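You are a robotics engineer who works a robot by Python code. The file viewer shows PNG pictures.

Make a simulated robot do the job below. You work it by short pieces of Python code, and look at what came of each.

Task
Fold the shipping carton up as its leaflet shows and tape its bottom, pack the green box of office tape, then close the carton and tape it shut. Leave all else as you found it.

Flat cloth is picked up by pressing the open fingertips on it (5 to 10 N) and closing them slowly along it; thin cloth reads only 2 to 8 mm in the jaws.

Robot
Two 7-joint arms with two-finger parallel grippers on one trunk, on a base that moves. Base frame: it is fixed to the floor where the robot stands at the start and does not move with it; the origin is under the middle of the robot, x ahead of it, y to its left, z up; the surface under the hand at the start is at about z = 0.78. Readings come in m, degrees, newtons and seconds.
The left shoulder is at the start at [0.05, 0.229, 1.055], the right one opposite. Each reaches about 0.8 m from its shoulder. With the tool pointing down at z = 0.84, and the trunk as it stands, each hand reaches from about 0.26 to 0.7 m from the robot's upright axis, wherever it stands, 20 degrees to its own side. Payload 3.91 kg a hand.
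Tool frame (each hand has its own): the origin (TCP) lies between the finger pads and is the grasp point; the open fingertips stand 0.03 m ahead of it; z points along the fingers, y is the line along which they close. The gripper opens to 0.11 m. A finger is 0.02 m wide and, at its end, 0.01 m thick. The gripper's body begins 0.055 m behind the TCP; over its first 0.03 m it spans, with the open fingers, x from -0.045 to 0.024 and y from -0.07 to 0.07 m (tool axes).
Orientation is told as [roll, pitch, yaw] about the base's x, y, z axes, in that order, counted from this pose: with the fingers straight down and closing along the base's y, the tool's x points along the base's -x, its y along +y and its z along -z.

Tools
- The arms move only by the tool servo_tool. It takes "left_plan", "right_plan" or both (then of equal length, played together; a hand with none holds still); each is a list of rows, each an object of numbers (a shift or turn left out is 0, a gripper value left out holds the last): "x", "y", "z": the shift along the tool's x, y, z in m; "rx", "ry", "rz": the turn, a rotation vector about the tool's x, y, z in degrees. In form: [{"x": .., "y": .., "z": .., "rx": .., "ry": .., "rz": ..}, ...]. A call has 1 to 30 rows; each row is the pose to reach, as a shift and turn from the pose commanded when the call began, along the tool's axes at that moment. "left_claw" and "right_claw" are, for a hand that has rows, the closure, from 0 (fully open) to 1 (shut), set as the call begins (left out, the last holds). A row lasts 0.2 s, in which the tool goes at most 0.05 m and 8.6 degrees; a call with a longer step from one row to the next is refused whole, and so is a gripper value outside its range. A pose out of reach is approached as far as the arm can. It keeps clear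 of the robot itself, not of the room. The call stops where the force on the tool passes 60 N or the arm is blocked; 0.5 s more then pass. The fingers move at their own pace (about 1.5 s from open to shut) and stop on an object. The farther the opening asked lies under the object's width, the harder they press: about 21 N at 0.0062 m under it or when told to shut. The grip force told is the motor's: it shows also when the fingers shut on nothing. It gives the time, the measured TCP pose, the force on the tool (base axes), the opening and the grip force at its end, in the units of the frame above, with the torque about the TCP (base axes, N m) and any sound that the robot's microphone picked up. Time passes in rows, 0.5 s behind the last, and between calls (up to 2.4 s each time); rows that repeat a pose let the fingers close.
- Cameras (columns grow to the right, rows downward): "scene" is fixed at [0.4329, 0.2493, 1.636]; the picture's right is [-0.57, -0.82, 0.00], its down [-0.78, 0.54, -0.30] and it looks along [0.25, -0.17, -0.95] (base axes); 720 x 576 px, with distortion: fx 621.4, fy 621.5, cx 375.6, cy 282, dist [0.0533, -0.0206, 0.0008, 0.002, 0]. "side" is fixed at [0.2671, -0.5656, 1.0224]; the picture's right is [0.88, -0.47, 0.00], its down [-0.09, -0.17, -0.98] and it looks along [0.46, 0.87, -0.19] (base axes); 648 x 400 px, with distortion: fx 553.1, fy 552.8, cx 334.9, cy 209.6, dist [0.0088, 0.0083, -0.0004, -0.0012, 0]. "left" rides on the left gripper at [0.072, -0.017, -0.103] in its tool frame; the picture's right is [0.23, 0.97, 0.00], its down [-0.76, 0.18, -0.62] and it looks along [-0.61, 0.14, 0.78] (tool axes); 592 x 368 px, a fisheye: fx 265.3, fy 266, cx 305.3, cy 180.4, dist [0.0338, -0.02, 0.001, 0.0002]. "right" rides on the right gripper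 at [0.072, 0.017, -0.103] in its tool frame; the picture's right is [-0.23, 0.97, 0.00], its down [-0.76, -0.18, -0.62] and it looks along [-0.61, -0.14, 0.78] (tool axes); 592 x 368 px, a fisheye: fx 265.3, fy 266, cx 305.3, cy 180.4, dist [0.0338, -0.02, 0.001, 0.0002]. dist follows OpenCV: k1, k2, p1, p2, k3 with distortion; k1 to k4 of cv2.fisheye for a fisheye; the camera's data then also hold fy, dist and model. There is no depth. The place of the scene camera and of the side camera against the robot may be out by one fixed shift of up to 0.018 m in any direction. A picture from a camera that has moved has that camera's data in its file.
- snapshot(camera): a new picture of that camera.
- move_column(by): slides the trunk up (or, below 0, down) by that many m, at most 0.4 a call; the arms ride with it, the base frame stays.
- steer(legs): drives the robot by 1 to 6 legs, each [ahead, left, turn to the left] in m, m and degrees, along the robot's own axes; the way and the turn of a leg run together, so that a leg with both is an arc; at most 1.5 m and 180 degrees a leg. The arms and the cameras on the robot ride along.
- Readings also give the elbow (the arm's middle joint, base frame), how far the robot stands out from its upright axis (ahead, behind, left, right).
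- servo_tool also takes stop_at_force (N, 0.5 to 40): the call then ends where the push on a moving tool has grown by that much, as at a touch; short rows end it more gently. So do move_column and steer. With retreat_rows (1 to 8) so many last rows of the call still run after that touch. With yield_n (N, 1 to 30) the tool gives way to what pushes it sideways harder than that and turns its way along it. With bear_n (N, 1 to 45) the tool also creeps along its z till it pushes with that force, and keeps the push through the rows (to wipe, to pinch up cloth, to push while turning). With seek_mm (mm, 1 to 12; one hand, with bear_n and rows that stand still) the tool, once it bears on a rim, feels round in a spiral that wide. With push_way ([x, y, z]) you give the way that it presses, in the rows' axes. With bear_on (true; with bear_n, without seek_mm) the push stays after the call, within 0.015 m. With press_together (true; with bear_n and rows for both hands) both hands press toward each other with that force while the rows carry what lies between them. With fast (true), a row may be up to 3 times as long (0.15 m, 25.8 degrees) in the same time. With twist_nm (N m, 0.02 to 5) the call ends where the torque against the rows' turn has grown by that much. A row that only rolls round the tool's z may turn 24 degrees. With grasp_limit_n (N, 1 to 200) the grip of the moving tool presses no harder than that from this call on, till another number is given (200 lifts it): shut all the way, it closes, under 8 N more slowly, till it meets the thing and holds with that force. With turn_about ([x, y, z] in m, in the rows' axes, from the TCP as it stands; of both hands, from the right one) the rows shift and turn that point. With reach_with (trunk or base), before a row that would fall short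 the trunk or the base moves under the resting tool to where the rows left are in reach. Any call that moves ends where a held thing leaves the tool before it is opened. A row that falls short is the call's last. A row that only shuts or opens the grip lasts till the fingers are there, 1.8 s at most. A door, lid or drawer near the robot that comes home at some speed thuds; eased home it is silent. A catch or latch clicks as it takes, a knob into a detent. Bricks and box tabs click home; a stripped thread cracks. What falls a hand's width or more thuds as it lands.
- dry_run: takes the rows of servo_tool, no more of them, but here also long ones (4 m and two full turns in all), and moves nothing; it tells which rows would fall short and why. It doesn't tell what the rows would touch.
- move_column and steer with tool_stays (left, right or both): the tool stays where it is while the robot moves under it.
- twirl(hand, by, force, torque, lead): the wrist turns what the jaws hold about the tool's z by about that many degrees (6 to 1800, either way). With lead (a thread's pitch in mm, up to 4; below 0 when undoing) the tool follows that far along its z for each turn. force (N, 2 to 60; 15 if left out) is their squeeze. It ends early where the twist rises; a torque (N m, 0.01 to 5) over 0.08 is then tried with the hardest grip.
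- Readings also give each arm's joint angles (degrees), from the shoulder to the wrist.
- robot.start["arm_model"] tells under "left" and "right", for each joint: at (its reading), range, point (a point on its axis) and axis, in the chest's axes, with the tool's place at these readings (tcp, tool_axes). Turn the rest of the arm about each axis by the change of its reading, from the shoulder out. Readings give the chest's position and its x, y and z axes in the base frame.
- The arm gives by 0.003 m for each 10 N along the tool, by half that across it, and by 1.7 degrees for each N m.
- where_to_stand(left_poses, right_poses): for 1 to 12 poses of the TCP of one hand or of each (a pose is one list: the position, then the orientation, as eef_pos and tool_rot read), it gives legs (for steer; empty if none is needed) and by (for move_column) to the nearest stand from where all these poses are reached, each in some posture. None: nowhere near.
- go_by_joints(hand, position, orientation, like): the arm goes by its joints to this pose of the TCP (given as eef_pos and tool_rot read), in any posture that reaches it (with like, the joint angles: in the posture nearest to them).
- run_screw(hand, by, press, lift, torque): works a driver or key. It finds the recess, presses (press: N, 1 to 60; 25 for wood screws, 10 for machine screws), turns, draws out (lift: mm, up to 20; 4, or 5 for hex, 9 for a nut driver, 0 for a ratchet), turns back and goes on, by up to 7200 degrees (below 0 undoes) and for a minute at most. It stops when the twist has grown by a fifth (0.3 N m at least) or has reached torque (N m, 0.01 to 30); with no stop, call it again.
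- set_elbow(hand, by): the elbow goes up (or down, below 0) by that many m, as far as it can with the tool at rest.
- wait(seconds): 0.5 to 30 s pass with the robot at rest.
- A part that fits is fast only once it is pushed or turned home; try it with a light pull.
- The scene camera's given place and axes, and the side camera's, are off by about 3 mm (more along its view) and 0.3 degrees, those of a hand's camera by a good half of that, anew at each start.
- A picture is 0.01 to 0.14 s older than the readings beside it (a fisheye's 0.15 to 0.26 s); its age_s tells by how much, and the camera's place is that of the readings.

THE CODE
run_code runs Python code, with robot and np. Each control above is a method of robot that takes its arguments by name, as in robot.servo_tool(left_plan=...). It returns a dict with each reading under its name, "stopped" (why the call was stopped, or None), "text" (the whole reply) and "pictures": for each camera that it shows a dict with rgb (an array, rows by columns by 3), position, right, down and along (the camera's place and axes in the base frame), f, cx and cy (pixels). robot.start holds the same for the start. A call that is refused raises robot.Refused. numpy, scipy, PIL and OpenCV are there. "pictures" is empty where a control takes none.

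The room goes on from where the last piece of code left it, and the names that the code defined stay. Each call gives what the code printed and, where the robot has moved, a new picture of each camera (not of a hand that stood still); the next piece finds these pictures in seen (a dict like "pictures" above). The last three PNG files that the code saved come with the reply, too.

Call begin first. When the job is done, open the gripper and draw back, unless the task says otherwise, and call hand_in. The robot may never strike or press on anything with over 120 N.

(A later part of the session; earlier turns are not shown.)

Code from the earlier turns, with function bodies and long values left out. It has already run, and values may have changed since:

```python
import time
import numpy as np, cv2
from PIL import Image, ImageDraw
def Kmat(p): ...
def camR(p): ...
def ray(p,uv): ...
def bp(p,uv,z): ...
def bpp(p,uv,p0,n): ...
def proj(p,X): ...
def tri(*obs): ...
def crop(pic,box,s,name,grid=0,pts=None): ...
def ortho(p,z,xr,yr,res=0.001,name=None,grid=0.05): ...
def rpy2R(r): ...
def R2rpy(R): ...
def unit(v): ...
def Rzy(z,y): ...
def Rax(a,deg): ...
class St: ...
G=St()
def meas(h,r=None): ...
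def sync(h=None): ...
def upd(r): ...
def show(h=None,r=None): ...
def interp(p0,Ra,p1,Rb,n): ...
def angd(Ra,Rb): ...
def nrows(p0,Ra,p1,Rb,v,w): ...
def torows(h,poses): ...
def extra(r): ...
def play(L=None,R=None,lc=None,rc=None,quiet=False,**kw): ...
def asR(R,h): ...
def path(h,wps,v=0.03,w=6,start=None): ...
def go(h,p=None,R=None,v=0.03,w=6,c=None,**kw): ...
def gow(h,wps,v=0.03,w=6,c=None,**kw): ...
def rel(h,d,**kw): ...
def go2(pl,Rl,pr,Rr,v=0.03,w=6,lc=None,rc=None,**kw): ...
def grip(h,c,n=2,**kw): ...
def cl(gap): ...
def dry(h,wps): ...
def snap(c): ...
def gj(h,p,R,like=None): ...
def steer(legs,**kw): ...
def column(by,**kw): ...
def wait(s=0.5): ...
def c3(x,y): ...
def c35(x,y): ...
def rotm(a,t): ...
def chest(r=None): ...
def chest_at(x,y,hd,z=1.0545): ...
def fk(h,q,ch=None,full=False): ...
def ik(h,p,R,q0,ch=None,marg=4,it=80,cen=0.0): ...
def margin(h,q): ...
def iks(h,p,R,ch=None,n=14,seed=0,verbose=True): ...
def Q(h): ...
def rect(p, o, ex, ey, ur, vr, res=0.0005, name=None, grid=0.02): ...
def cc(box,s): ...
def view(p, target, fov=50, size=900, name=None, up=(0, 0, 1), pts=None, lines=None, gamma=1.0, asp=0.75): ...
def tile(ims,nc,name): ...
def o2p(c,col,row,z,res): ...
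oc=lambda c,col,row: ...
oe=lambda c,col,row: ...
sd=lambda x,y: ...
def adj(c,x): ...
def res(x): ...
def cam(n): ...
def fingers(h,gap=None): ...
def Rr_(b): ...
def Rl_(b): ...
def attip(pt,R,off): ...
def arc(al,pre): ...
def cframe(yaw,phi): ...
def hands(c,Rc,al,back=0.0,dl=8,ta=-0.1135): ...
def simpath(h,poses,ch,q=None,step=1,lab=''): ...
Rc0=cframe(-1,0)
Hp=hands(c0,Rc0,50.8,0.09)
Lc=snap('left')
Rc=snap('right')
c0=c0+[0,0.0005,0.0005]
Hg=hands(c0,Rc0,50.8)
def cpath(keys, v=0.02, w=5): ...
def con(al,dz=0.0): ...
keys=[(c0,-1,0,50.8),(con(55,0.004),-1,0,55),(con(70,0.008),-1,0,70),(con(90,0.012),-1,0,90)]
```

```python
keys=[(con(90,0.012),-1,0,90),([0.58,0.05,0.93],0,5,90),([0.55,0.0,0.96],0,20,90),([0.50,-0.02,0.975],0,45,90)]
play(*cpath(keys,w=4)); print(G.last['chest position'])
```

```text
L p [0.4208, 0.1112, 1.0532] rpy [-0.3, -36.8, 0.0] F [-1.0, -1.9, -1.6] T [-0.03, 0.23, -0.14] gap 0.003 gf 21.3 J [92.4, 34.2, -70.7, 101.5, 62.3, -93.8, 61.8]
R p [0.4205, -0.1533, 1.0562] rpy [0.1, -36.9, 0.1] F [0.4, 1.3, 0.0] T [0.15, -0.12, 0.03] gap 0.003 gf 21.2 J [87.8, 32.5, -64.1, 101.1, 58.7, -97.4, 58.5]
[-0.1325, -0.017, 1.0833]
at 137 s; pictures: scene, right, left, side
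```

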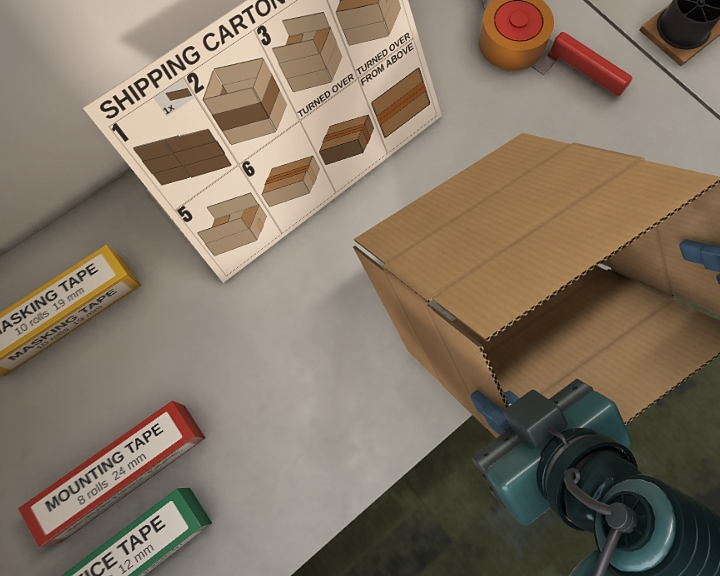

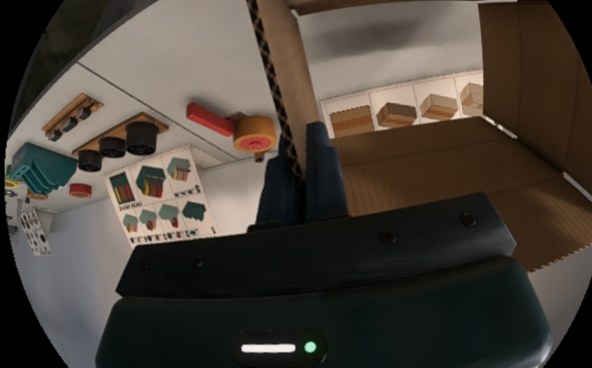

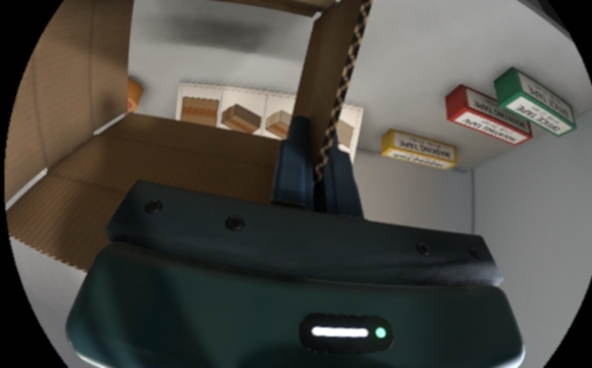

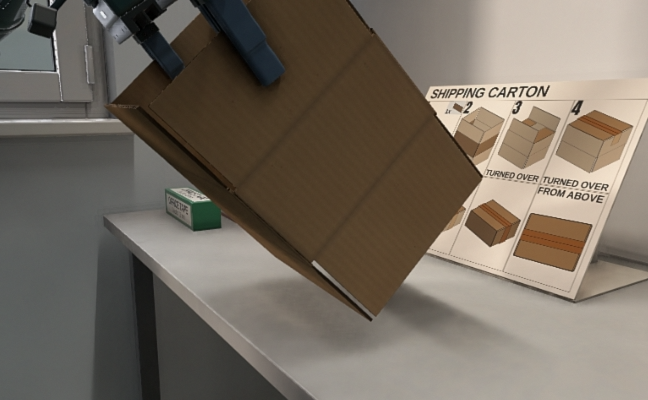

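```python
def gunR(s,th):
    s=np.array(s,float); zz=np.array([0,0,1.]); t=np.radians(th)
    u=-(np.sin(t)*s+np.cos(t)*zz); n=-np.cos(t)*s+np.sin(t)*zz
    return np.array([u,n,np.cross(u,n)]).T
def grip_in_gun(a,uT=-0.195,wT=0.003,flip=False):
    z=np.array([np.sin(np.radians(a)),0,-np.cos(np.radians(a))]); R=Rzy(z,[0,-1 if flip else 1,0])
    return np.array([uT,0.031,wT]),R
def tapekeys(c,yaw,top):
    s=Rax([0,0,1],yaw)@np.array([0,1.,0]); c=np.array([c[0],c[1],0]); zz=np.array([0,0,1.])
    K=[(c-0.144*s+(top-0.055)*zz,-25),(c-0.14*s+(top+0.008)*zz,-10),(c+(top+0.012)*zz,15),(c+0.13*s+(top+0.012)*zz,40),(c+0.144*s+(top-0.07)*zz,58),(c+0.144*s+(top-0.07)*zz,32)]
    return s,K
def evalay(yaw,base,top,a,flip,cz,verbose=False):
    s,K=tapekeys((0.62,-0.05),yaw,top); pg,Rg=grip_in_gun(a,flip=flip); ch=chest_at(base[0],base[1],base[2],cz)
    poses=[(p+gunR(s,th)@pg,gunR(s,th)@Rg) for p,th in K]
    best=None
    for j7 in (-120,0,120):
        q=np.array([90,30,-80,90,60,-60,j7],float); qs=[];err=0
        q,_,_=ik('right',*poses[2],q,ch,cen=10,it=40); qm=q
        for idx in ([1,0],[2,3,4,5]):
            q=qm
            for i in idx:
                q,e,a_=ik('right',*poses[i],q,ch,cen=10,it=40); qs.append((i,q,e)); err=max(err,e+a_*0.002)
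        m=min(margin('right',q) for _,q,_ in qs)
        if best is None or m-1000*err>best[0]: best=(m-1000*err,m,err,sorted(qs,key=lambda x:x[0]))
    if verbose:
        for i,q,e in best[3]:
            P_=fk('right',q,ch,True)[2]; print('   ',i,q.round(0),round(e,3),'tcp',poses[i][0].round(2),'wr',(ch[1].T@(P_[5]-ch[0])).round(2),'el',(ch[1].T@(P_[3]-ch[0])).round(2))
    return best
t0=time.time()
for yaw in (15,30):
  for flip in (False,True):
    for base in ((0.08,0.05,0),(0.10,0.12,0)):
        b_=evalay(yaw,base,0.973,40,flip,1.2); print(yaw,flip,base,'margin %.0f err %.3f'%b_[1:3])
print(time.time()-t0)
evalay(30,(0.10,0.08,0),0.973,40,True,1.2,True); print(); evalay(30,(0.10,0.08,0),0.973,40,False,1.2,True);
```

```text
15 False (0.08, 0.05, 0) margin 4 err 0.053
15 False (0.1, 0.12, 0) margin 4 err 0.037
15 True (0.08, 0.05, 0) margin 4 err 0.053
15 True (0.1, 0.12, 0) margin 4 err 0.012
30 False (0.08, 0.05, 0) margin 4 err 0.028
30 False (0.1, 0.12, 0) margin 4 err 0.017
30 True (0.08, 0.05, 0) margin 4 err 0.015
30 True (0.1, 0.12, 0) margin 4 err 0.000
1.2243893146514893
    0 [ 69.  51. -50.  59. 108. -66. -21.] 0.0 tcp [ 0.74 -0.27  1.08] wr [ 0.54 -0.47 -0.01] el [ 0.25 -0.46 -0.06]
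    1 [ 84.  57. -64.  80.  98. -61.  -6.] 0.0 tcp [ 0.72 -0.23  1.17] wr [ 0.5  -0.4   0.09] el [ 0.23 -0.48 -0.01]
    2 [ 97.  46. -78. 120.  59. -74.  41.] 0.0 tcp [ 0.61 -0.03  1.18] wr [ 0.37 -0.16  0.1 ] el [ 0.28 -0.44  0.03]
    3 [ 122.   -1. -101.  118.   59.  -93.   72.] 0.0 tcp [0.5  0.15 1.15] wr [0.24 0.06 0.05] el [ 0.31 -0.2   0.16]
    4 [  97.  -19. -111.  106.   37. -111.   65.] 0.009 tcp [0.47 0.2  1.03] wr [ 0.2   0.13 -0.1 ] el [ 0.34 -0.11  0.03]
    5 [ 108.    2. -105.  121.   47.  -93.   78.] 0.0 tcp [0.51 0.14 1.08] wr [ 0.25  0.04 -0.01] el [ 0.35 -0.22  0.09]

    0 [  59.   16.   24.   59.   41. -101.  149.] 0.0 tcp [ 0.74 -0.27  1.08] wr [ 0.54 -0.47 -0.01] el [ 0.31 -0.32 -0.13]
    1 [  61.   12.   17.   80.   35. -108.  154.] 0.0 tcp [ 0.72 -0.23  1.17] wr [ 0.5  -0.4   0.09] el [ 0.32 -0.3  -0.13]
    2 [  47.   -0.  -13.  121.   14. -111.  168.] 0.01 tcp [ 0.61 -0.03  1.18] wr [ 0.37 -0.16  0.09] el [ 0.29 -0.22 -0.2 ]
    3 [  37.  -19.  -55.  120.  -33. -111.  167.] 0.015 tcp [0.5  0.15 1.15] wr [0.24 0.05 0.03] el [ 0.23 -0.11 -0.22]
    4 [ 18. -19. -71. 105. -57. -98. 168.] 0.003 tcp [0.47 0.2  1.03] wr [ 0.19  0.13 -0.1 ] el [ 0.14 -0.11 -0.27]
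    5 [  23.  -19.  -52.  121.  -34. -105.  168.] 0.001 tcp [0.51 0.14 1.08] wr [ 0.25  0.04 -0.01] el [ 0.18 -0.11 -0.26]
at 137 s; pictures: none, as the robot has not moved
```

```python
zz=np.array([0,0,1.])
def holdposes(c,yaw,top):
    s=Rax(zz,yaw)@np.array([0,1.,0]); w=np.cross(zz,s); c=np.array([c[0],c[1],top])
    z1=-(np.cos(np.radians(25))*zz+np.sin(np.radians(25))*s); R1=Rzy(z1,w)
    if R1[:,0]@s<0: R1=Rzy(z1,-w)
    z2=-unit(zz+np.tan(np.radians(25))*s-np.tan(np.radians(17))*w); R2=Rzy(z2,s)
    if R2[:,0]@w>0: R2=Rzy(z2,-s)
    return [(c+0.04*s-0.03*z1,R1),(c+0.04*s-0.068*w-0.03*z2,R2)]
def lay(yaw,bx,by,hd,cz,top,c=(0.62,-0.05),verbose=False):
    s,K=tapekeys(c,yaw,top); pg,Rg=grip_in_gun(40,flip=True); ch=chest_at(bx,by,hd,cz)
    sc_=[];q=np.array([80,50,-60,70,100,-60,-20.]); wrx=9
    for p,th in K:
        q,e,a_=ik('right',p+gunR(s,th)@pg,gunR(s,th)@Rg,q,ch,cen=10,it=24,marg=0); P_=fk('right',q,ch,True)[2]
        sc_.append(min(margin('right',q),q[3]-15)-1000*e-a_); wr=ch[1].T@(P_[5]-ch[0]); wrx=min(wrx,wr[0])
        if verbose: print('  R',q.round(0),round(e,3),'wr',wr.round(2),'el',P_[3].round(2))
    q=np.array([90,30,-80,70,90,-80,-30.]); ey=0
    for p,R in holdposes(c,yaw,top):
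        q,e,a_=ik('left',p,R,q,ch,cen=10,it=24,marg=0); P_=fk('left',q,ch,True)[2]; ey=max(ey,P_[3][1])
        sc_.append(min(margin('left',q),q[3]-15)-1000*e-a_)
        if verbose: print('  L',q.round(0),round(e,3),'wr',P_[5].round(2),'el',P_[3].round(2))
    return min(sc_),wrx,ey
t0=time.time(); out=[]
for yaw in (10,20,30,40):
  for bx in (0.06,0.10,0.14):
    for by in (0.08,0.14,0.20):
      for hd in (-15,0):
        for cz in (1.12,1.22):
            out.append((*lay(yaw,bx,by,hd,cz,0.973),yaw,bx,by,hd,cz))
out.sort(key=lambda r:-r[0]); print(time.time()-t0)
for r in out[:25]: print(np.round(r,2))
```

```text
4.3784215450286865
[ 8.17  0.19  0.35 30.    0.1   0.14  0.    1.12]
[ 6.68  0.2   0.36 20.    0.14  0.2   0.    1.12]
[ 4.62  0.23  0.33 30.    0.06  0.08  0.    1.22]
[ 4.6   0.24  0.35 20.    0.1   0.14  0.    1.12]
[ 4.51  0.2   0.36 20.    0.14  0.2   0.    1.22]
[ 4.38  0.23  0.33 30.    0.06  0.08  0.    1.12]
[ 4.36  0.15  0.37 40.    0.1   0.08  0.    1.12]
[ 3.83  0.24  0.35 20.    0.1   0.14  0.    1.22]
[ 3.03  0.15  0.37 30.    0.14  0.14  0.    1.12]
[ 2.71  0.19  0.35 30.    0.1   0.14  0.    1.22]
[ 1.71  0.15  0.37 40.    0.1   0.08  0.    1.22]
[  1.57   0.18   0.38  20.     0.14   0.2  -15.     1.12]
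[  0.8    0.26   0.37  10.     0.1    0.2  -15.     1.22]
[ 0.72  0.2   0.36 20.    0.14  0.14  0.    1.12]
[  0.64   0.18   0.38  20.     0.14   0.2  -15.     1.22]
[ 0.62  0.15  0.37 30.    0.14  0.2   0.    1.12]
[  0.56   0.2    0.37  20.     0.1    0.14 -15.     1.22]
[  0.38   0.11   0.4   30.     0.14   0.08 -15.     1.22]
[  0.23   0.15   0.38  30.     0.1    0.08 -15.     1.22]
[ 0.14  0.19  0.35 30.    0.1   0.08  0.    1.12]
[  0.04   0.23   0.38  10.     0.14   0.2  -15.     1.22]
[ 0.01  0.19  0.35 30.    0.1   0.08  0.    1.22]
[ -0.04   0.13   0.4   30.     0.14   0.14 -15.     1.12]
[ -0.09   0.26   0.37  10.     0.1    0.2  -15.     1.12]
[-0.1   0.2   0.37 20.    0.14  0.14  0.    1.22]
at 137 s; pictures: none, as the robot has not moved
```

```python
def cur_c(Rc,al=90):
    H0=hands([0,0,0],Rc,al)
    return ((G.cmd['left'][0]-H0[0][0])+(G.cmd['right'][0]-H0[1][0]))/2
column(0.07); steer([[0.10,0.02,0]])
c=cur_c(cframe(0,45)); print(c)
keys=[(c,0,45,90),([0.52,0.0,0.98],0,90,90)]
play(*cpath(keys,w=4))
steer([[0.10,0.0,0]])
c=cur_c(cframe(0,90)); print(c)
```

```text
None [-0.1313, -0.0168, 1.1497]
None [-0.0314, -0.0044, -0.2] [-0.0309, 0.0004, 1.1503]
[ 0.6028 -0.0024  1.044 ]
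L p [0.5198, 0.1321, 1.0937] rpy [0.1, 8.0, -0.3] F [-0.9, 0.2, -0.4] T [0.02, 0.25, -0.05] gap 0.003 gf 21.1 J [100.7, 19.0, -83.1, 59.4, 99.1, -109.9, 43.2]
R p [0.5192, -0.1319, 1.0939] rpy [-0.3, 7.7, 0.0] F [-0.6, -0.3, -0.7] T [-0.03, -0.24, -0.17] gap 0.003 gf 20.9 J [99.8, 17.9, -80.8, 58.5, 97.0, -111.2, 42.9]
None [0.0696, -0.0018, -0.2] [0.0723, 0.0005, 1.1487]
[ 0.6208 -0.0002  0.9801]
at 145 s; pictures: scene, right, left, side
```

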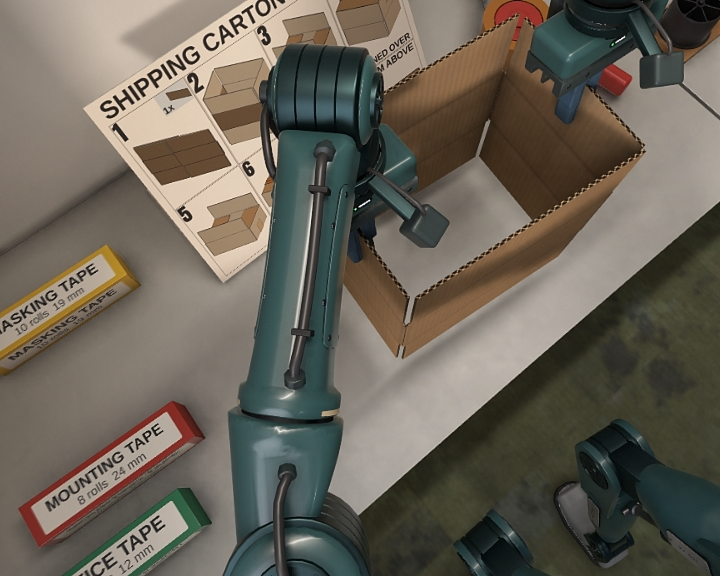

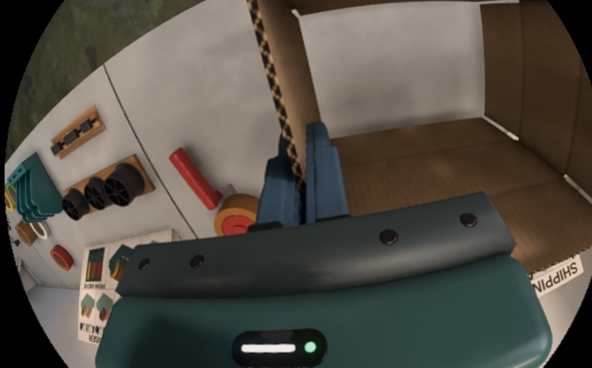

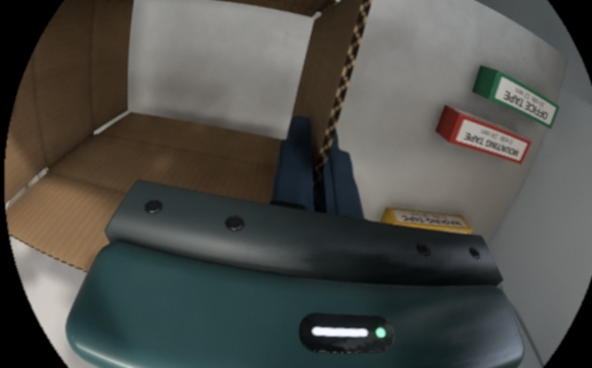

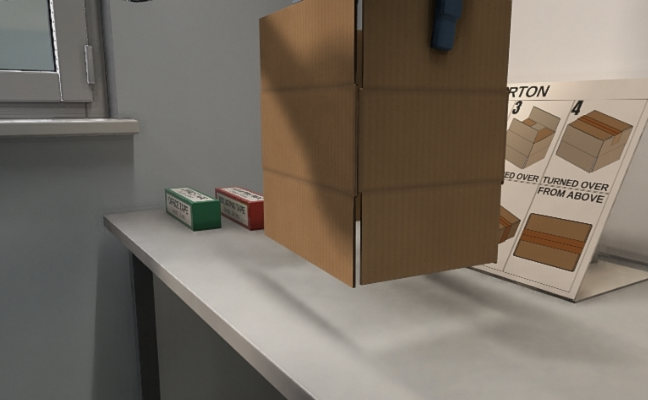

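```python
keys=[(c,0,90,90),([0.575,-0.02,0.945],0,90,90)]
play(*cpath(keys,w=4),quiet=True)
steer([[0.04,0.0,0]])
c=cur_c(cframe(0,90)); print(c)
def tz():
    r=wait(1.0); t=r['left_torque'][2]+r['right_torque'][2]
    print('   Tz %.2f'%t,r['left_torque'],r['right_torque'],r['left_contact_force'],r['right_contact_force']); return t
tz(); al0=90
for al in (100,110,120,110,100,90,84):
    play(*cpath([(c,0,90,al0),(c,0,90,al)],w=4),quiet=True); al0=al; print(al,end=''); tz()
```

```text
None [0.1084, -0.0048, -0.2] [0.1123, 0.0013, 1.1506]
[ 0.6155 -0.0214  0.9464]
   Tz -0.08 [-0.03, 0.3, -0.04] [-0.01, -0.23, -0.04] [-0.5, 0.1, 0.3] [-0.6, 0.3, -0.3]
100   Tz -0.12 [-0.16, 0.15, 0.01] [0.2, -0.18, -0.13] [-1.1, -2.1, -0.7] [0.7, 2.1, -0.9]
110   Tz -0.15 [-0.21, 0.18, -0.01] [0.18, -0.16, -0.14] [-1.2, -3.0, -0.6] [0.0, 2.0, -0.6]
120   Tz -0.26 [-0.22, 0.14, -0.09] [0.25, -0.12, -0.17] [-0.8, -3.9, -1.6] [0.4, 4.5, -0.8]
110   Tz -0.13 [-0.26, 0.16, -0.03] [0.26, -0.18, -0.1] [-0.3, -3.2, -1.2] [0.7, 3.2, -0.2]
100   Tz -0.11 [-0.18, 0.18, -0.01] [0.21, -0.18, -0.1] [-0.1, -2.7, -0.8] [0.0, 1.9, -0.3]
90   Tz -0.12 [0.0, 0.0, -0.01] [0.02, 0.0, -0.11] [-0.3, 0.1, -0.7] [-0.5, 0.1, -1.4]
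84   Tz 0.02 [-0.07, -0.01, 0.03] [0.01, 0.05, -0.01] [-0.2, -0.5, -0.3] [1.5, -1.5, -1.6]
at 163 s; pictures: scene, right, left, side
```

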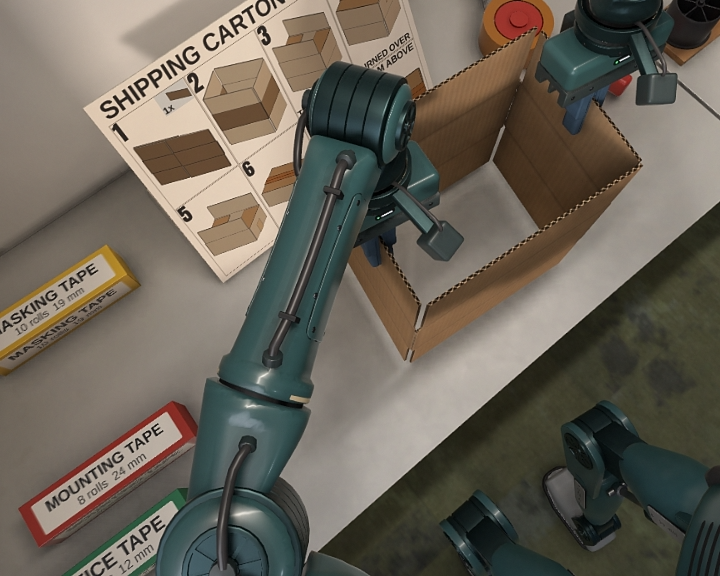

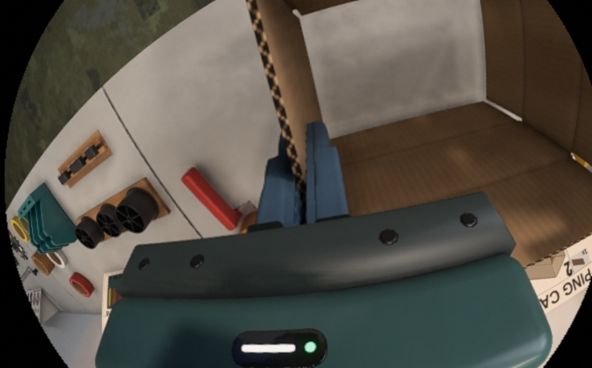

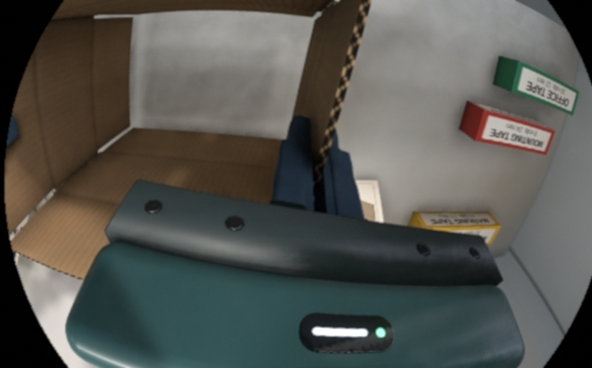

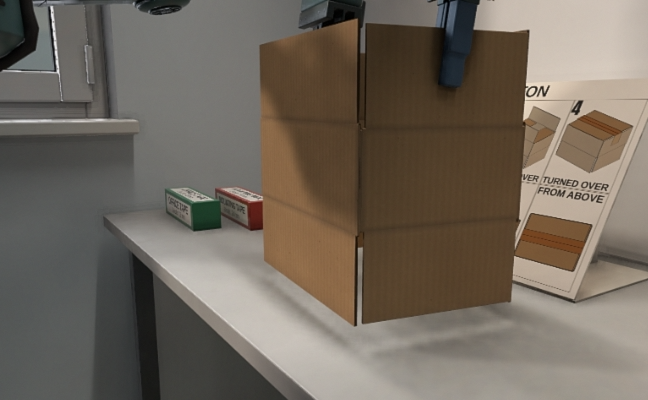

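```python
play(*cpath([(c,0,90,84),(c,0,90,125)],w=4),quiet=True); tz()
play(*cpath([(c,0,90,125),(c,0,90,90)],w=4),quiet=True); tz()
c1=np.array([0.615,-0.03,0.935])
play(*cpath([(c,0,90,90),(c1,25,90,90)],w=4),quiet=True); tz()
Lp,Rp=cpath([(c1,25,90,90),(c1-[0,0,0.02],25,90,90)],v=0.002)
play(Lp,Rp,stop_at_force=3)
c1=cur_c(cframe(25,90)); print(c1)
```

```text
Tz -0.23 [-0.09, -0.24, -0.07] [0.05, 0.24, -0.16] [-0.8, -4.2, -0.3] [2.0, 4.5, -0.5]
   Tz -0.05 [-0.05, -0.05, -0.04] [0.09, -0.01, -0.01] [0.6, -0.3, -0.9] [0.2, 0.6, -0.3]
   Tz 0.05 [-0.02, -0.09, 0.01] [-0.02, 0.04, 0.04] [0.1, -1.2, -0.9] [-0.5, 0.2, -0.7]
  >> stopped in row 8 (right hand): the force on the tool changed by as much as was asked; the commanded pose now lies on the row's line, as far along as the tool got
  STOPPED: stopped in row 8 (right hand): the force on the tool changed by as much as was asked; the commanded pose now lies on the row's line, as far along as the tool got
L p [0.556, 0.0895, 1.0368] rpy [0.0, 7.8, 24.8] F [-0.3, -0.5, -0.6] T [0.08, -0.14, 0.01] gap 0.003 gf 20.5 J [96.9, 29.6, -85.5, 94.6, 104.5, -97.1, 91.8]
R p [0.6711, -0.149, 1.0359] rpy [-0.1, 8.1, 24.8] F [0.1, 0.4, 1.1] T [0.0, -0.03, 0.0] gap 0.003 gf 20.7 J [98.7, 19.7, -91.2, 60.5, 98.4, -103.2, 16.1]
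[ 0.615  -0.03    0.9228]
at 174 s; pictures: scene, right, left, side
```

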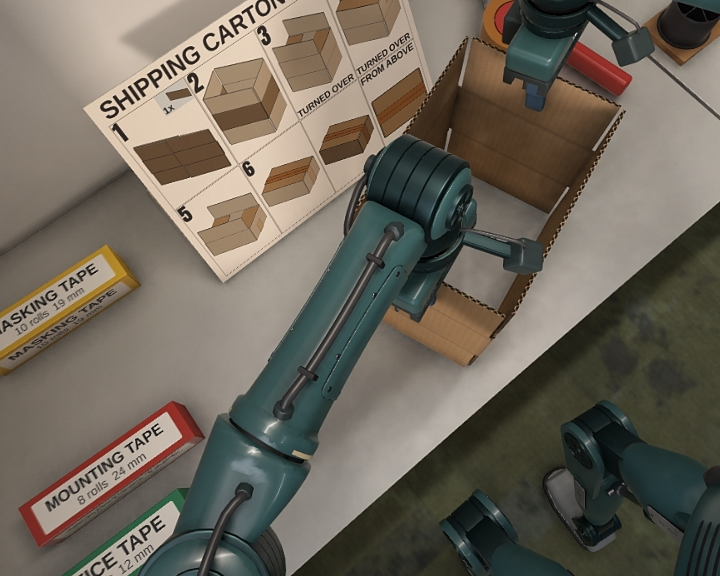

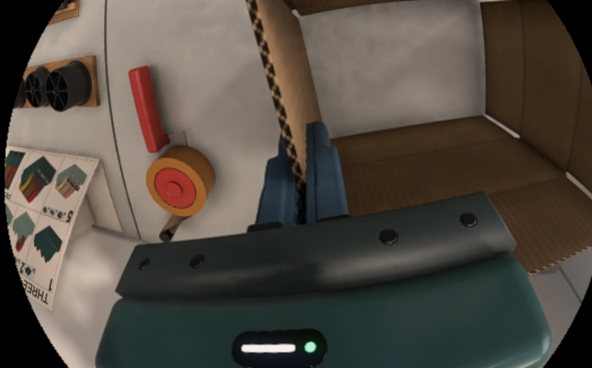

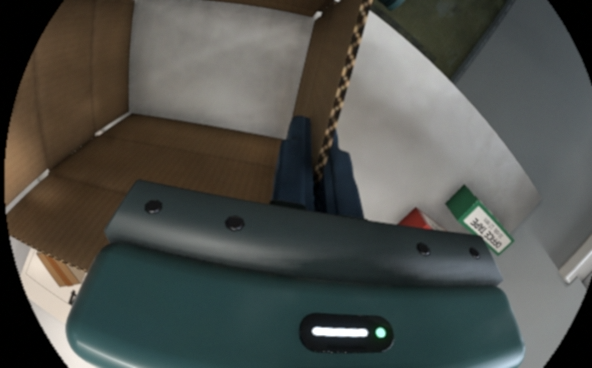

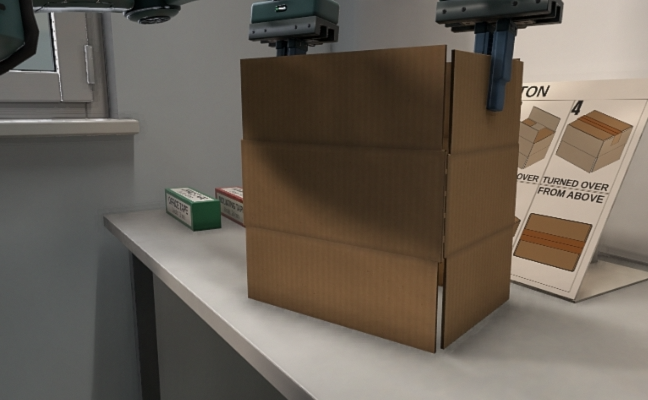

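```python
play([G.cmd['left']]*3,[G.cmd['right']]*3,cl(0.05),cl(0.05),quiet=True)
Rc1=cframe(25,90); lv=Rc1[:,1]; kv=Rc1[:,2]
def Rend(sg,b,yaw=25):   # hand at the sg end (+1 left), camera outward, leaning outward by b
    l=Rax(zz,yaw)@np.array([0,1.,0]); z=-(np.cos(np.radians(b))*zz+np.sin(np.radians(b))*sg*l); x=np.cos(np.radians(b))*sg*l-np.sin(np.radians(b))*zz
    return np.array([x,np.cross(z,x),z]).T
go2(G.cmd['left'][0]+[0,0,0.08],rpy2R([0,0,25]),G.cmd['right'][0]+[0,0,0.08],rpy2R([0,0,25]),v=0.02,quiet=True)
go2(c1+0.20*lv+[0,0,0.22],Rend(1,20),c1-0.17*lv+[0,0,0.22],Rend(-1,20))
sc=cam('scene');sd_=cam('side')
def sleeve_lines(c,yaw,al=90,L=0.26,W=0.18,zs=(0.78,0.87,0.973,1.063)):
    l=Rax(zz,yaw)@np.array([0,1.,0]); k=Rax(zz,yaw)@np.array([1.,0,0]); e=-np.cos(np.radians(al))*l+np.sin(np.radians(al))*k
    cs=[np.array([c[0],c[1],0])+a_*L/2*l+b_*W/2*e for a_,b_ in((1,1),(1,-1),(-1,-1),(-1,1))]
    return [(cs[i]+z*zz,cs[(i+1)%4]+z*zz) for z in zs for i in range(4)]
va=view(sc,c1+[0,0,0.05],42,1000,'a.png',up=(1,0,0),lines=sleeve_lines(c1,25)); vb=view(sd_,c1,42,1000,'b.png',lines=sleeve_lines(c1,25));
```

```text
L p [0.5296, 0.1516, 1.1418] rpy [0.1, -19.9, -65.1] F [-0.1, 0.0, -0.3] T [0.02, 0.01, 0.0] gap 0.0506 gf 0.1 J [99.2, 49.5, -68.0, 110.9, 106.6, -94.5, 1.4]
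R p [0.6876, -0.1839, 1.1426] rpy [0.3, -19.9, 115.1] F [0.3, 0.0, 0.6] T [-0.01, 0.02, 0.0] gap 0.0497 gf 0.1 J [101.9, 21.7, -75.2, 43.3, 105.0, -111.3, -85.7]
at 181 s; pictures: scene, right, left, side, a.png, b.png
```

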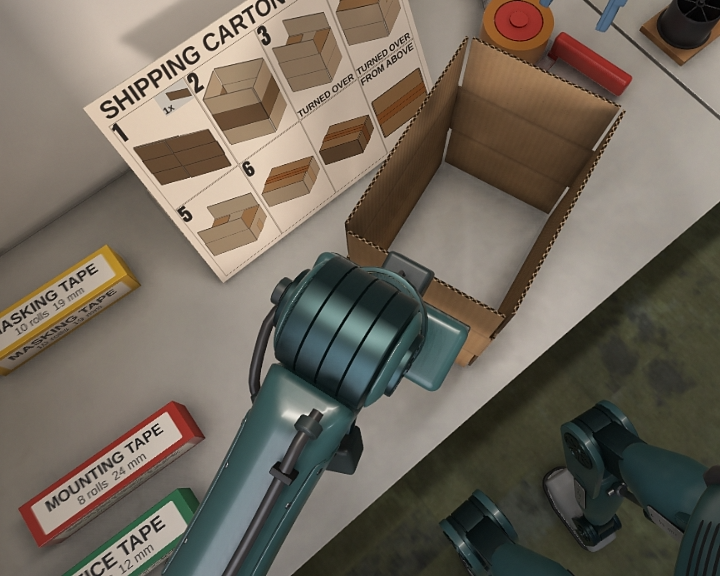

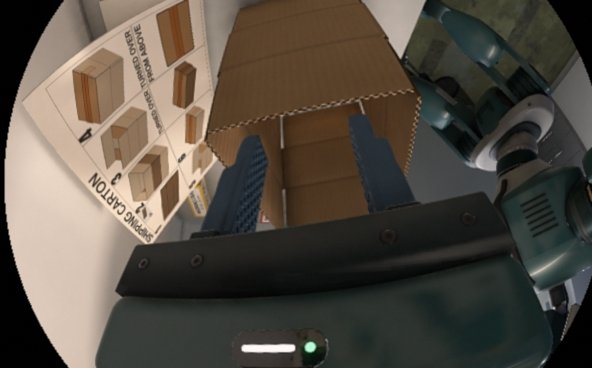

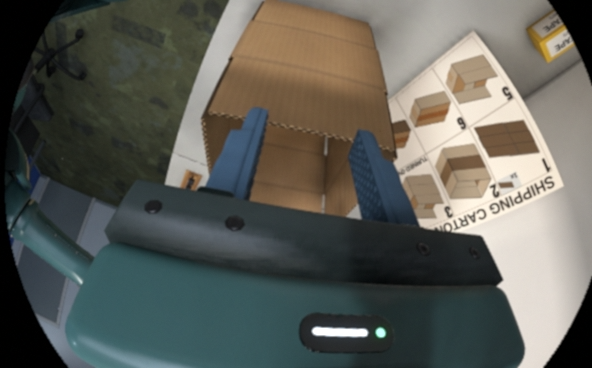

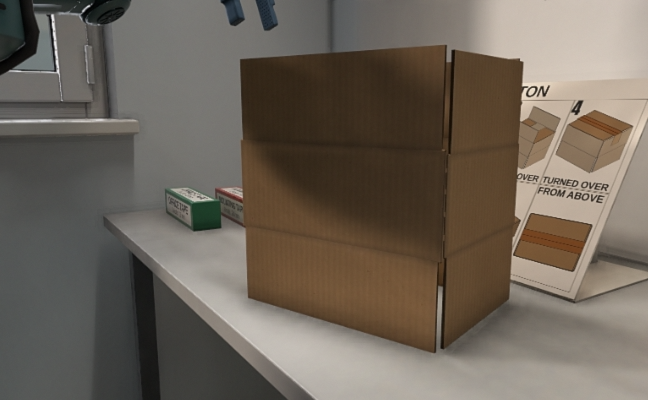

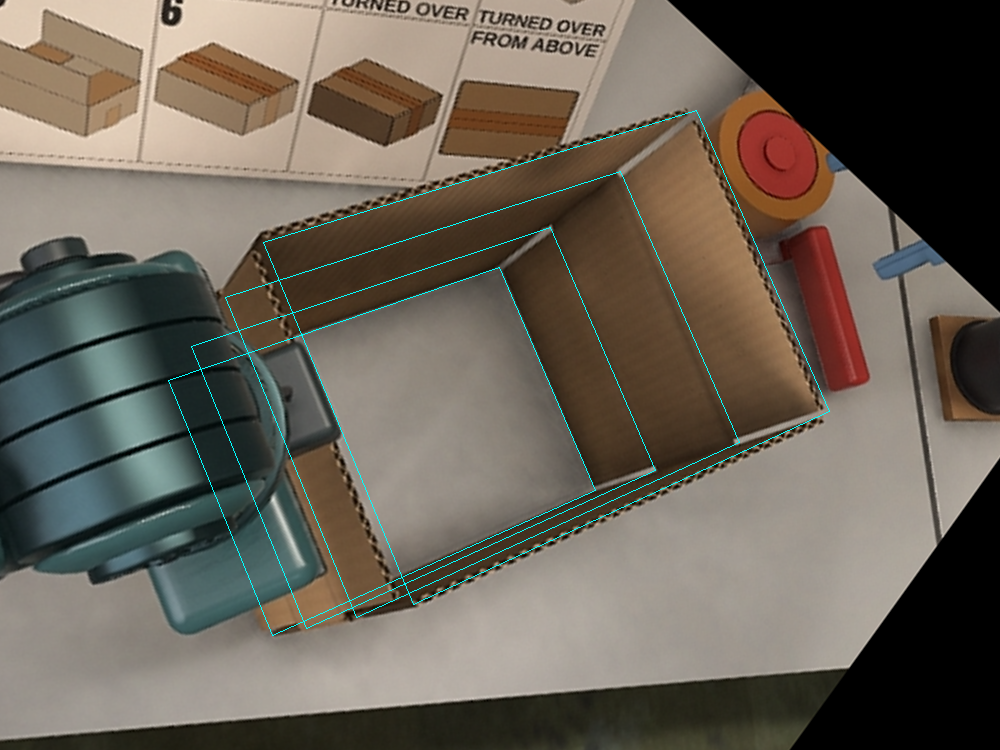

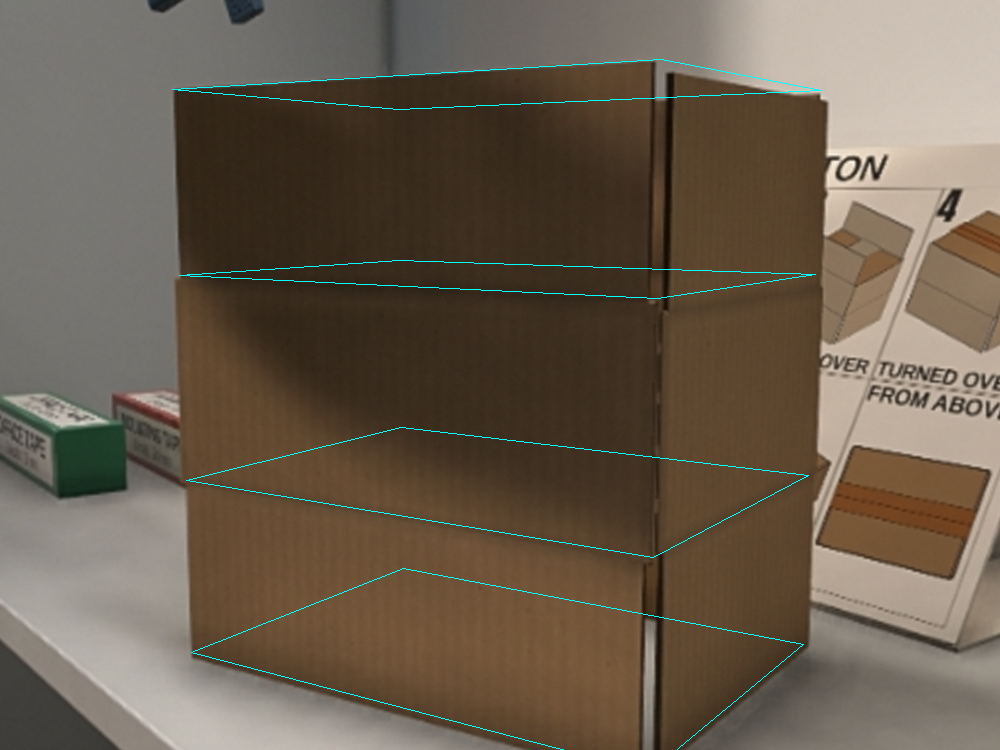

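```python
CC=np.array([0.615,-0.03,0])+0.002*lv; YAW=25
def short_pose(sg,psi,r=0.065,b=None,zh=0.9685,off=0.0,cc_=None,yaw=None):
    cc_=CC if cc_ is None else cc_; yaw=YAW if yaw is None else yaw
    l=Rax(zz,yaw)@np.array([0,1.,0]); b=20-10*np.clip(psi/90,0,1) if b is None else b
    R=Rend(sg,b,yaw); t=np.radians(psi); d=-sg*np.sin(t)*l+np.cos(t)*zz; n=sg*np.cos(t)*l+np.sin(t)*zz
    tip=cc_+sg*0.13*l+zh*zz+r*d+n*(0.0015+off+0.01*abs(R[:,0]@n))
    return tip-0.03*R[:,2],R
A=[short_pose(sg,0,off=0.012) for sg in(1,-1)]
go2(A[0][0]+[0,0,0.05],A[0][1],A[1][0]+[0,0,0.05],A[1][1],quiet=True)
go2(*A[0],*A[1],v=0.015,quiet=True)
ps=np.arange(0,46,3)
play([short_pose(1,p_) for p_ in ps],[short_pose(-1,p_) for p_ in ps],stop_at_force=8); wait(0.5); show()
```

```text
L p [0.5721, 0.0592, 1.0489] rpy [-0.1, -14.9, -64.9] F [-1.4, 2.8, 1.4] T [0.07, 0.04, -0.03] gap 0.0506 gf 0.0 J [94.6, 31.7, -78.8, 101.2, 95.1, -87.7, 5.8]
R p [0.6564, -0.1138, 1.0502] rpy [-0.1, -14.9, 114.9] F [2.7, -3.1, 1.0] T [-0.11, -0.04, 0.05] gap 0.0497 gf 0.0 J [95.4, 25.0, -80.9, 67.7, 104.5, -97.5, -69.6]
L p [0.5722, 0.0591, 1.0488] rpy [-0.1, -15.0, -64.9] F [-2.3, 2.5, 2.2] T [0.08, 0.02, -0.01] gap 0.0506 gf 0.1 J [94.6, 31.7, -78.8, 101.2, 95.1, -87.7, 5.8]
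R p [0.6564, -0.1137, 1.0501] rpy [-0.1, -14.9, 114.9] F [1.7, -3.5, 1.0] T [-0.08, -0.02, 0.08] gap 0.0497 gf 0.0 J [95.4, 25.0, -80.9, 67.7, 104.5, -97.5, -69.6]
at 188 s; pictures: scene, right, left, side
```

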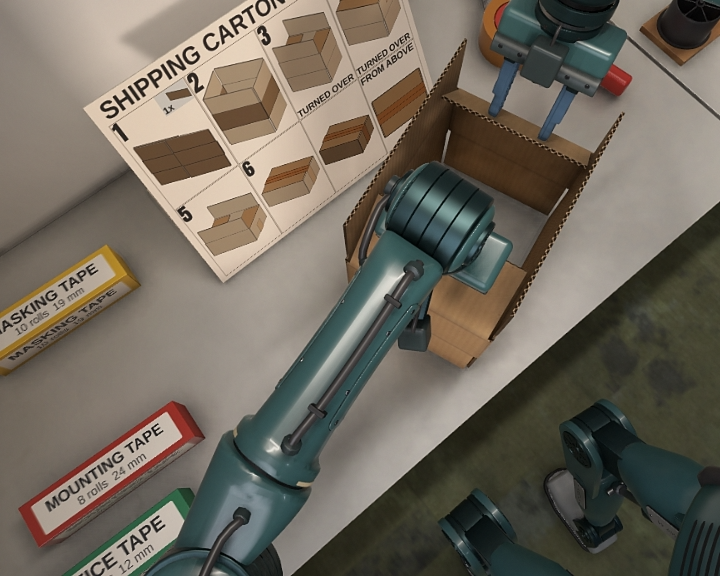

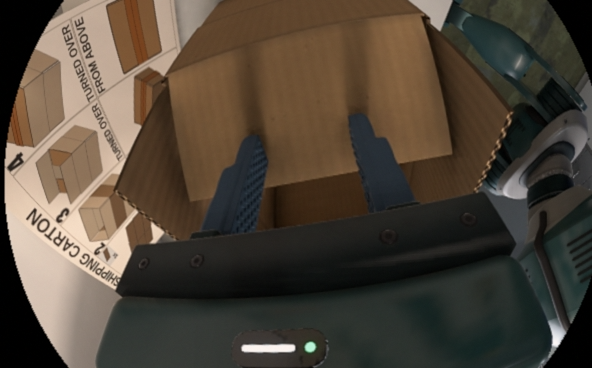

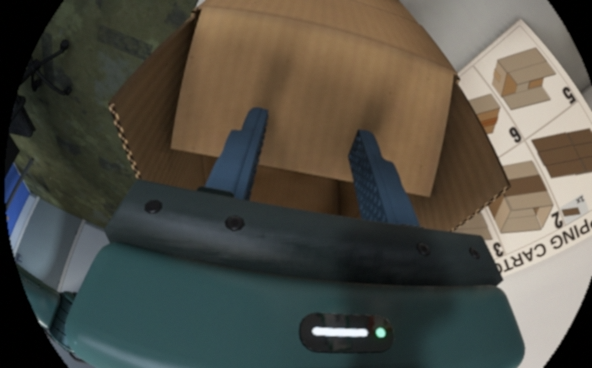

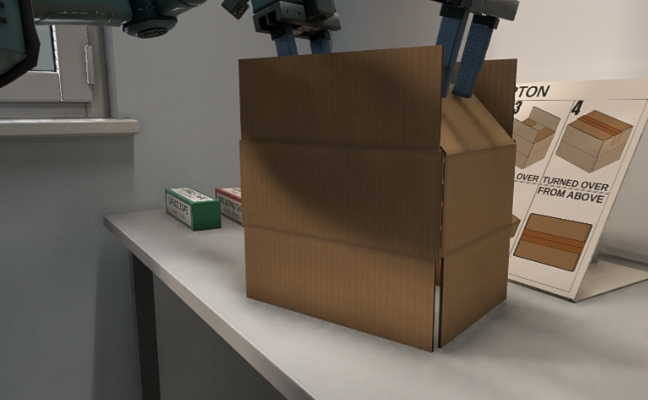

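```python
ps=np.arange(48,91,3)
play([short_pose(1,p_) for p_ in ps],[short_pose(-1,p_) for p_ in ps],stop_at_force=10,quiet=True); wait(0.5); show()
ps=np.arange(92,123,3)
play([short_pose(1,p_) for p_ in ps],[short_pose(-1,p_) for p_ in ps],stop_at_force=10,quiet=True); wait(0.5); show()
B1=cam('scene'); Image.fromarray(B1['rgb']).save('c.png')
ps=np.arange(118,60,-4)
play([short_pose(1,p_) for p_ in ps],[short_pose(-1,p_) for p_ in ps],quiet=True); wait(0.5); show()
```

```text
!! right off by [0.0016 0.0022 0.0038] 0.0
L p [0.5821, 0.0363, 1.0026] rpy [0.0, -10.1, -64.9] F [-0.1, -0.5, 3.8] T [0.01, 0.0, 0.02] gap 0.0506 gf 0.0 J [91.6, 25.0, -82.9, 95.3, 91.1, -87.6, 5.9]
R p [0.6454, -0.0895, 1.005] rpy [0.0, -10.0, 115.0] F [-1.1, 0.8, 3.8] T [-0.01, 0.02, -0.02] gap 0.0495 gf 0.0 J [92.1, 23.3, -83.6, 73.4, 98.9, -93.3, -64.4]
  !! right off by [-0.0007  0.0035  0.004 ] 0.0
L p [0.5817, 0.0397, 0.973] rpy [0.0, -10.2, -65.0] F [0.1, -1.6, 3.6] T [-0.02, 0.03, 0.03] gap 0.0506 gf 0.3 J [88.4, 26.3, -84.4, 97.1, 88.1, -84.9, 6.0]
R p [0.6455, -0.0934, 0.9744] rpy [0.0, -10.0, 115.0] F [0.4, 0.3, 3.6] T [-0.03, 0.04, 0.01] gap 0.0495 gf 0.0 J [89.0, 24.0, -84.3, 74.0, 96.8, -90.7, -65.2]
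L p [0.5764, 0.0449, 1.0324] rpy [0.1, -13.3, -65.0] F [-1.0, 0.6, -0.3] T [-0.01, -0.02, 0.02] gap 0.0506 gf 0.0 J [91.6, 28.4, -79.7, 99.1, 91.6, -87.6, 6.3]
R p [0.6498, -0.0995, 1.0328] rpy [0.0, -12.8, 115.3] F [-0.9, -0.4, 0.4] T [-0.01, -0.02, -0.03] gap 0.0496 gf 0.0 J [92.0, 24.1, -80.0, 71.0, 100.1, -95.9, -66.8]
at 199 s; pictures: scene, right, left, side, c.png
```

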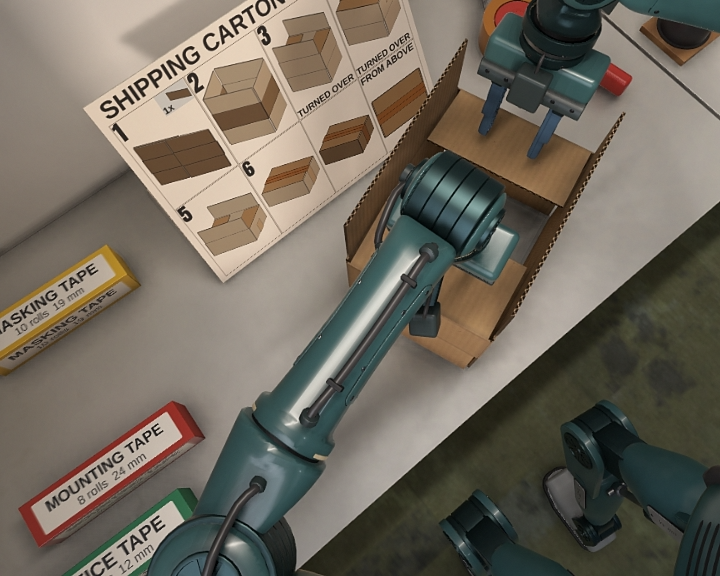

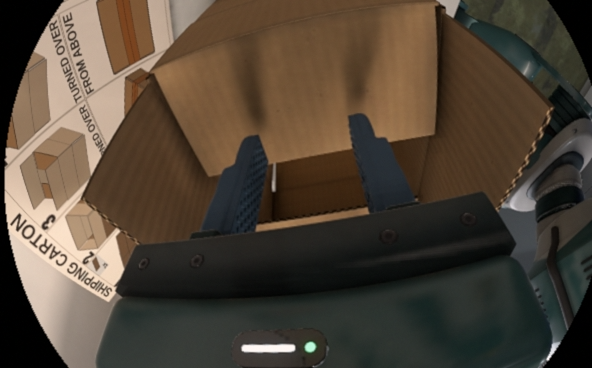

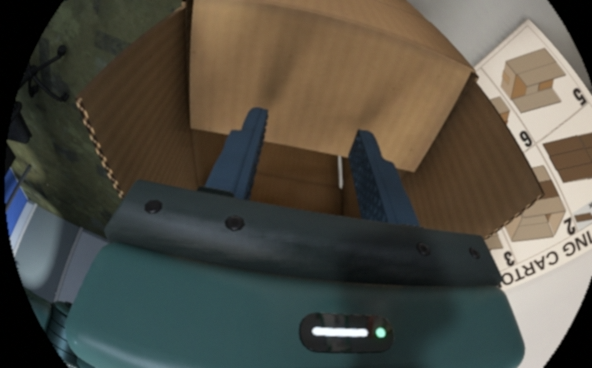

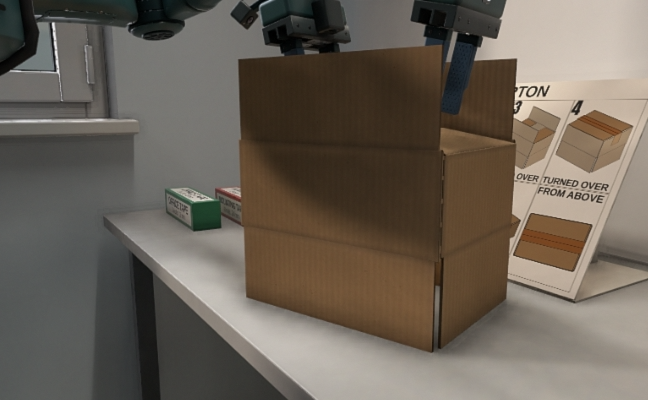

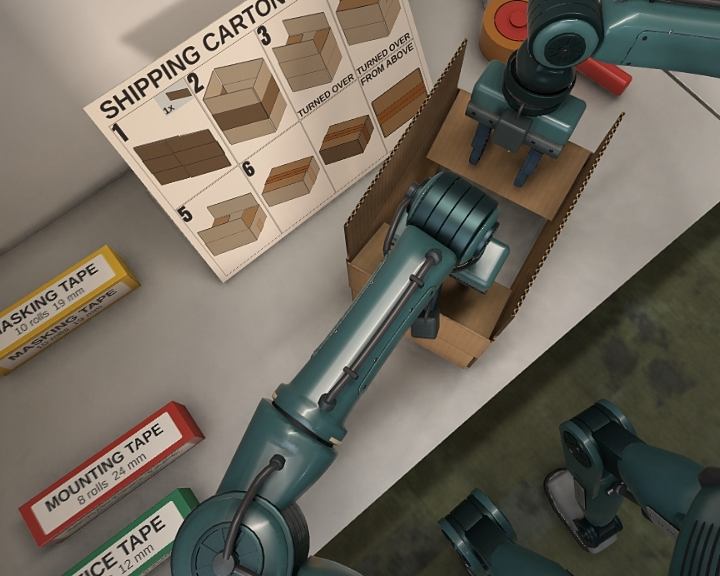

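```python
def toC(X,cc_=None,yaw=None):
    cc_=CC if cc_ is None else cc_; yaw=YAW if yaw is None else yaw
    return (np.array(X)-cc_)@Rax(zz,yaw)   # (k,l,z)
def frC(v,cc_=None,yaw=None):
    cc_=CC if cc_ is None else cc_; yaw=YAW if yaw is None else yaw
    return np.array(v,float)@Rax(zz,yaw).T+cc_
def short_lines(sg,psis,zh=0.9685):
    out=[]
    for p_ in psis:
        t=np.radians(p_); l_=sg*(0.13-0.09*np.sin(t)); z_=zh+0.09*np.cos(t); out.append((frC([0.087,l_,z_]),frC([-0.087,l_,z_])))
    return out
sc=cam('scene'); Rc=snap('right'); Lc=snap('left')
va=view(sc,frC([0,-0.06,0.97]),26,900,'a.png',up=(1,0,0),lines=short_lines(-1,(70,90)))
vb=view(Rc,frC([0,-0.07,0.97]),85,900,'b.png',up=lv,lines=short_lines(-1,(70,80,90)))
vc=view(Lc,frC([0,0.07,0.97]),85,900,'c.png',up=-lv,lines=short_lines(1,(70,80,90)))
```

```text
at 199 s; pictures: a.png, b.png, c.png
```

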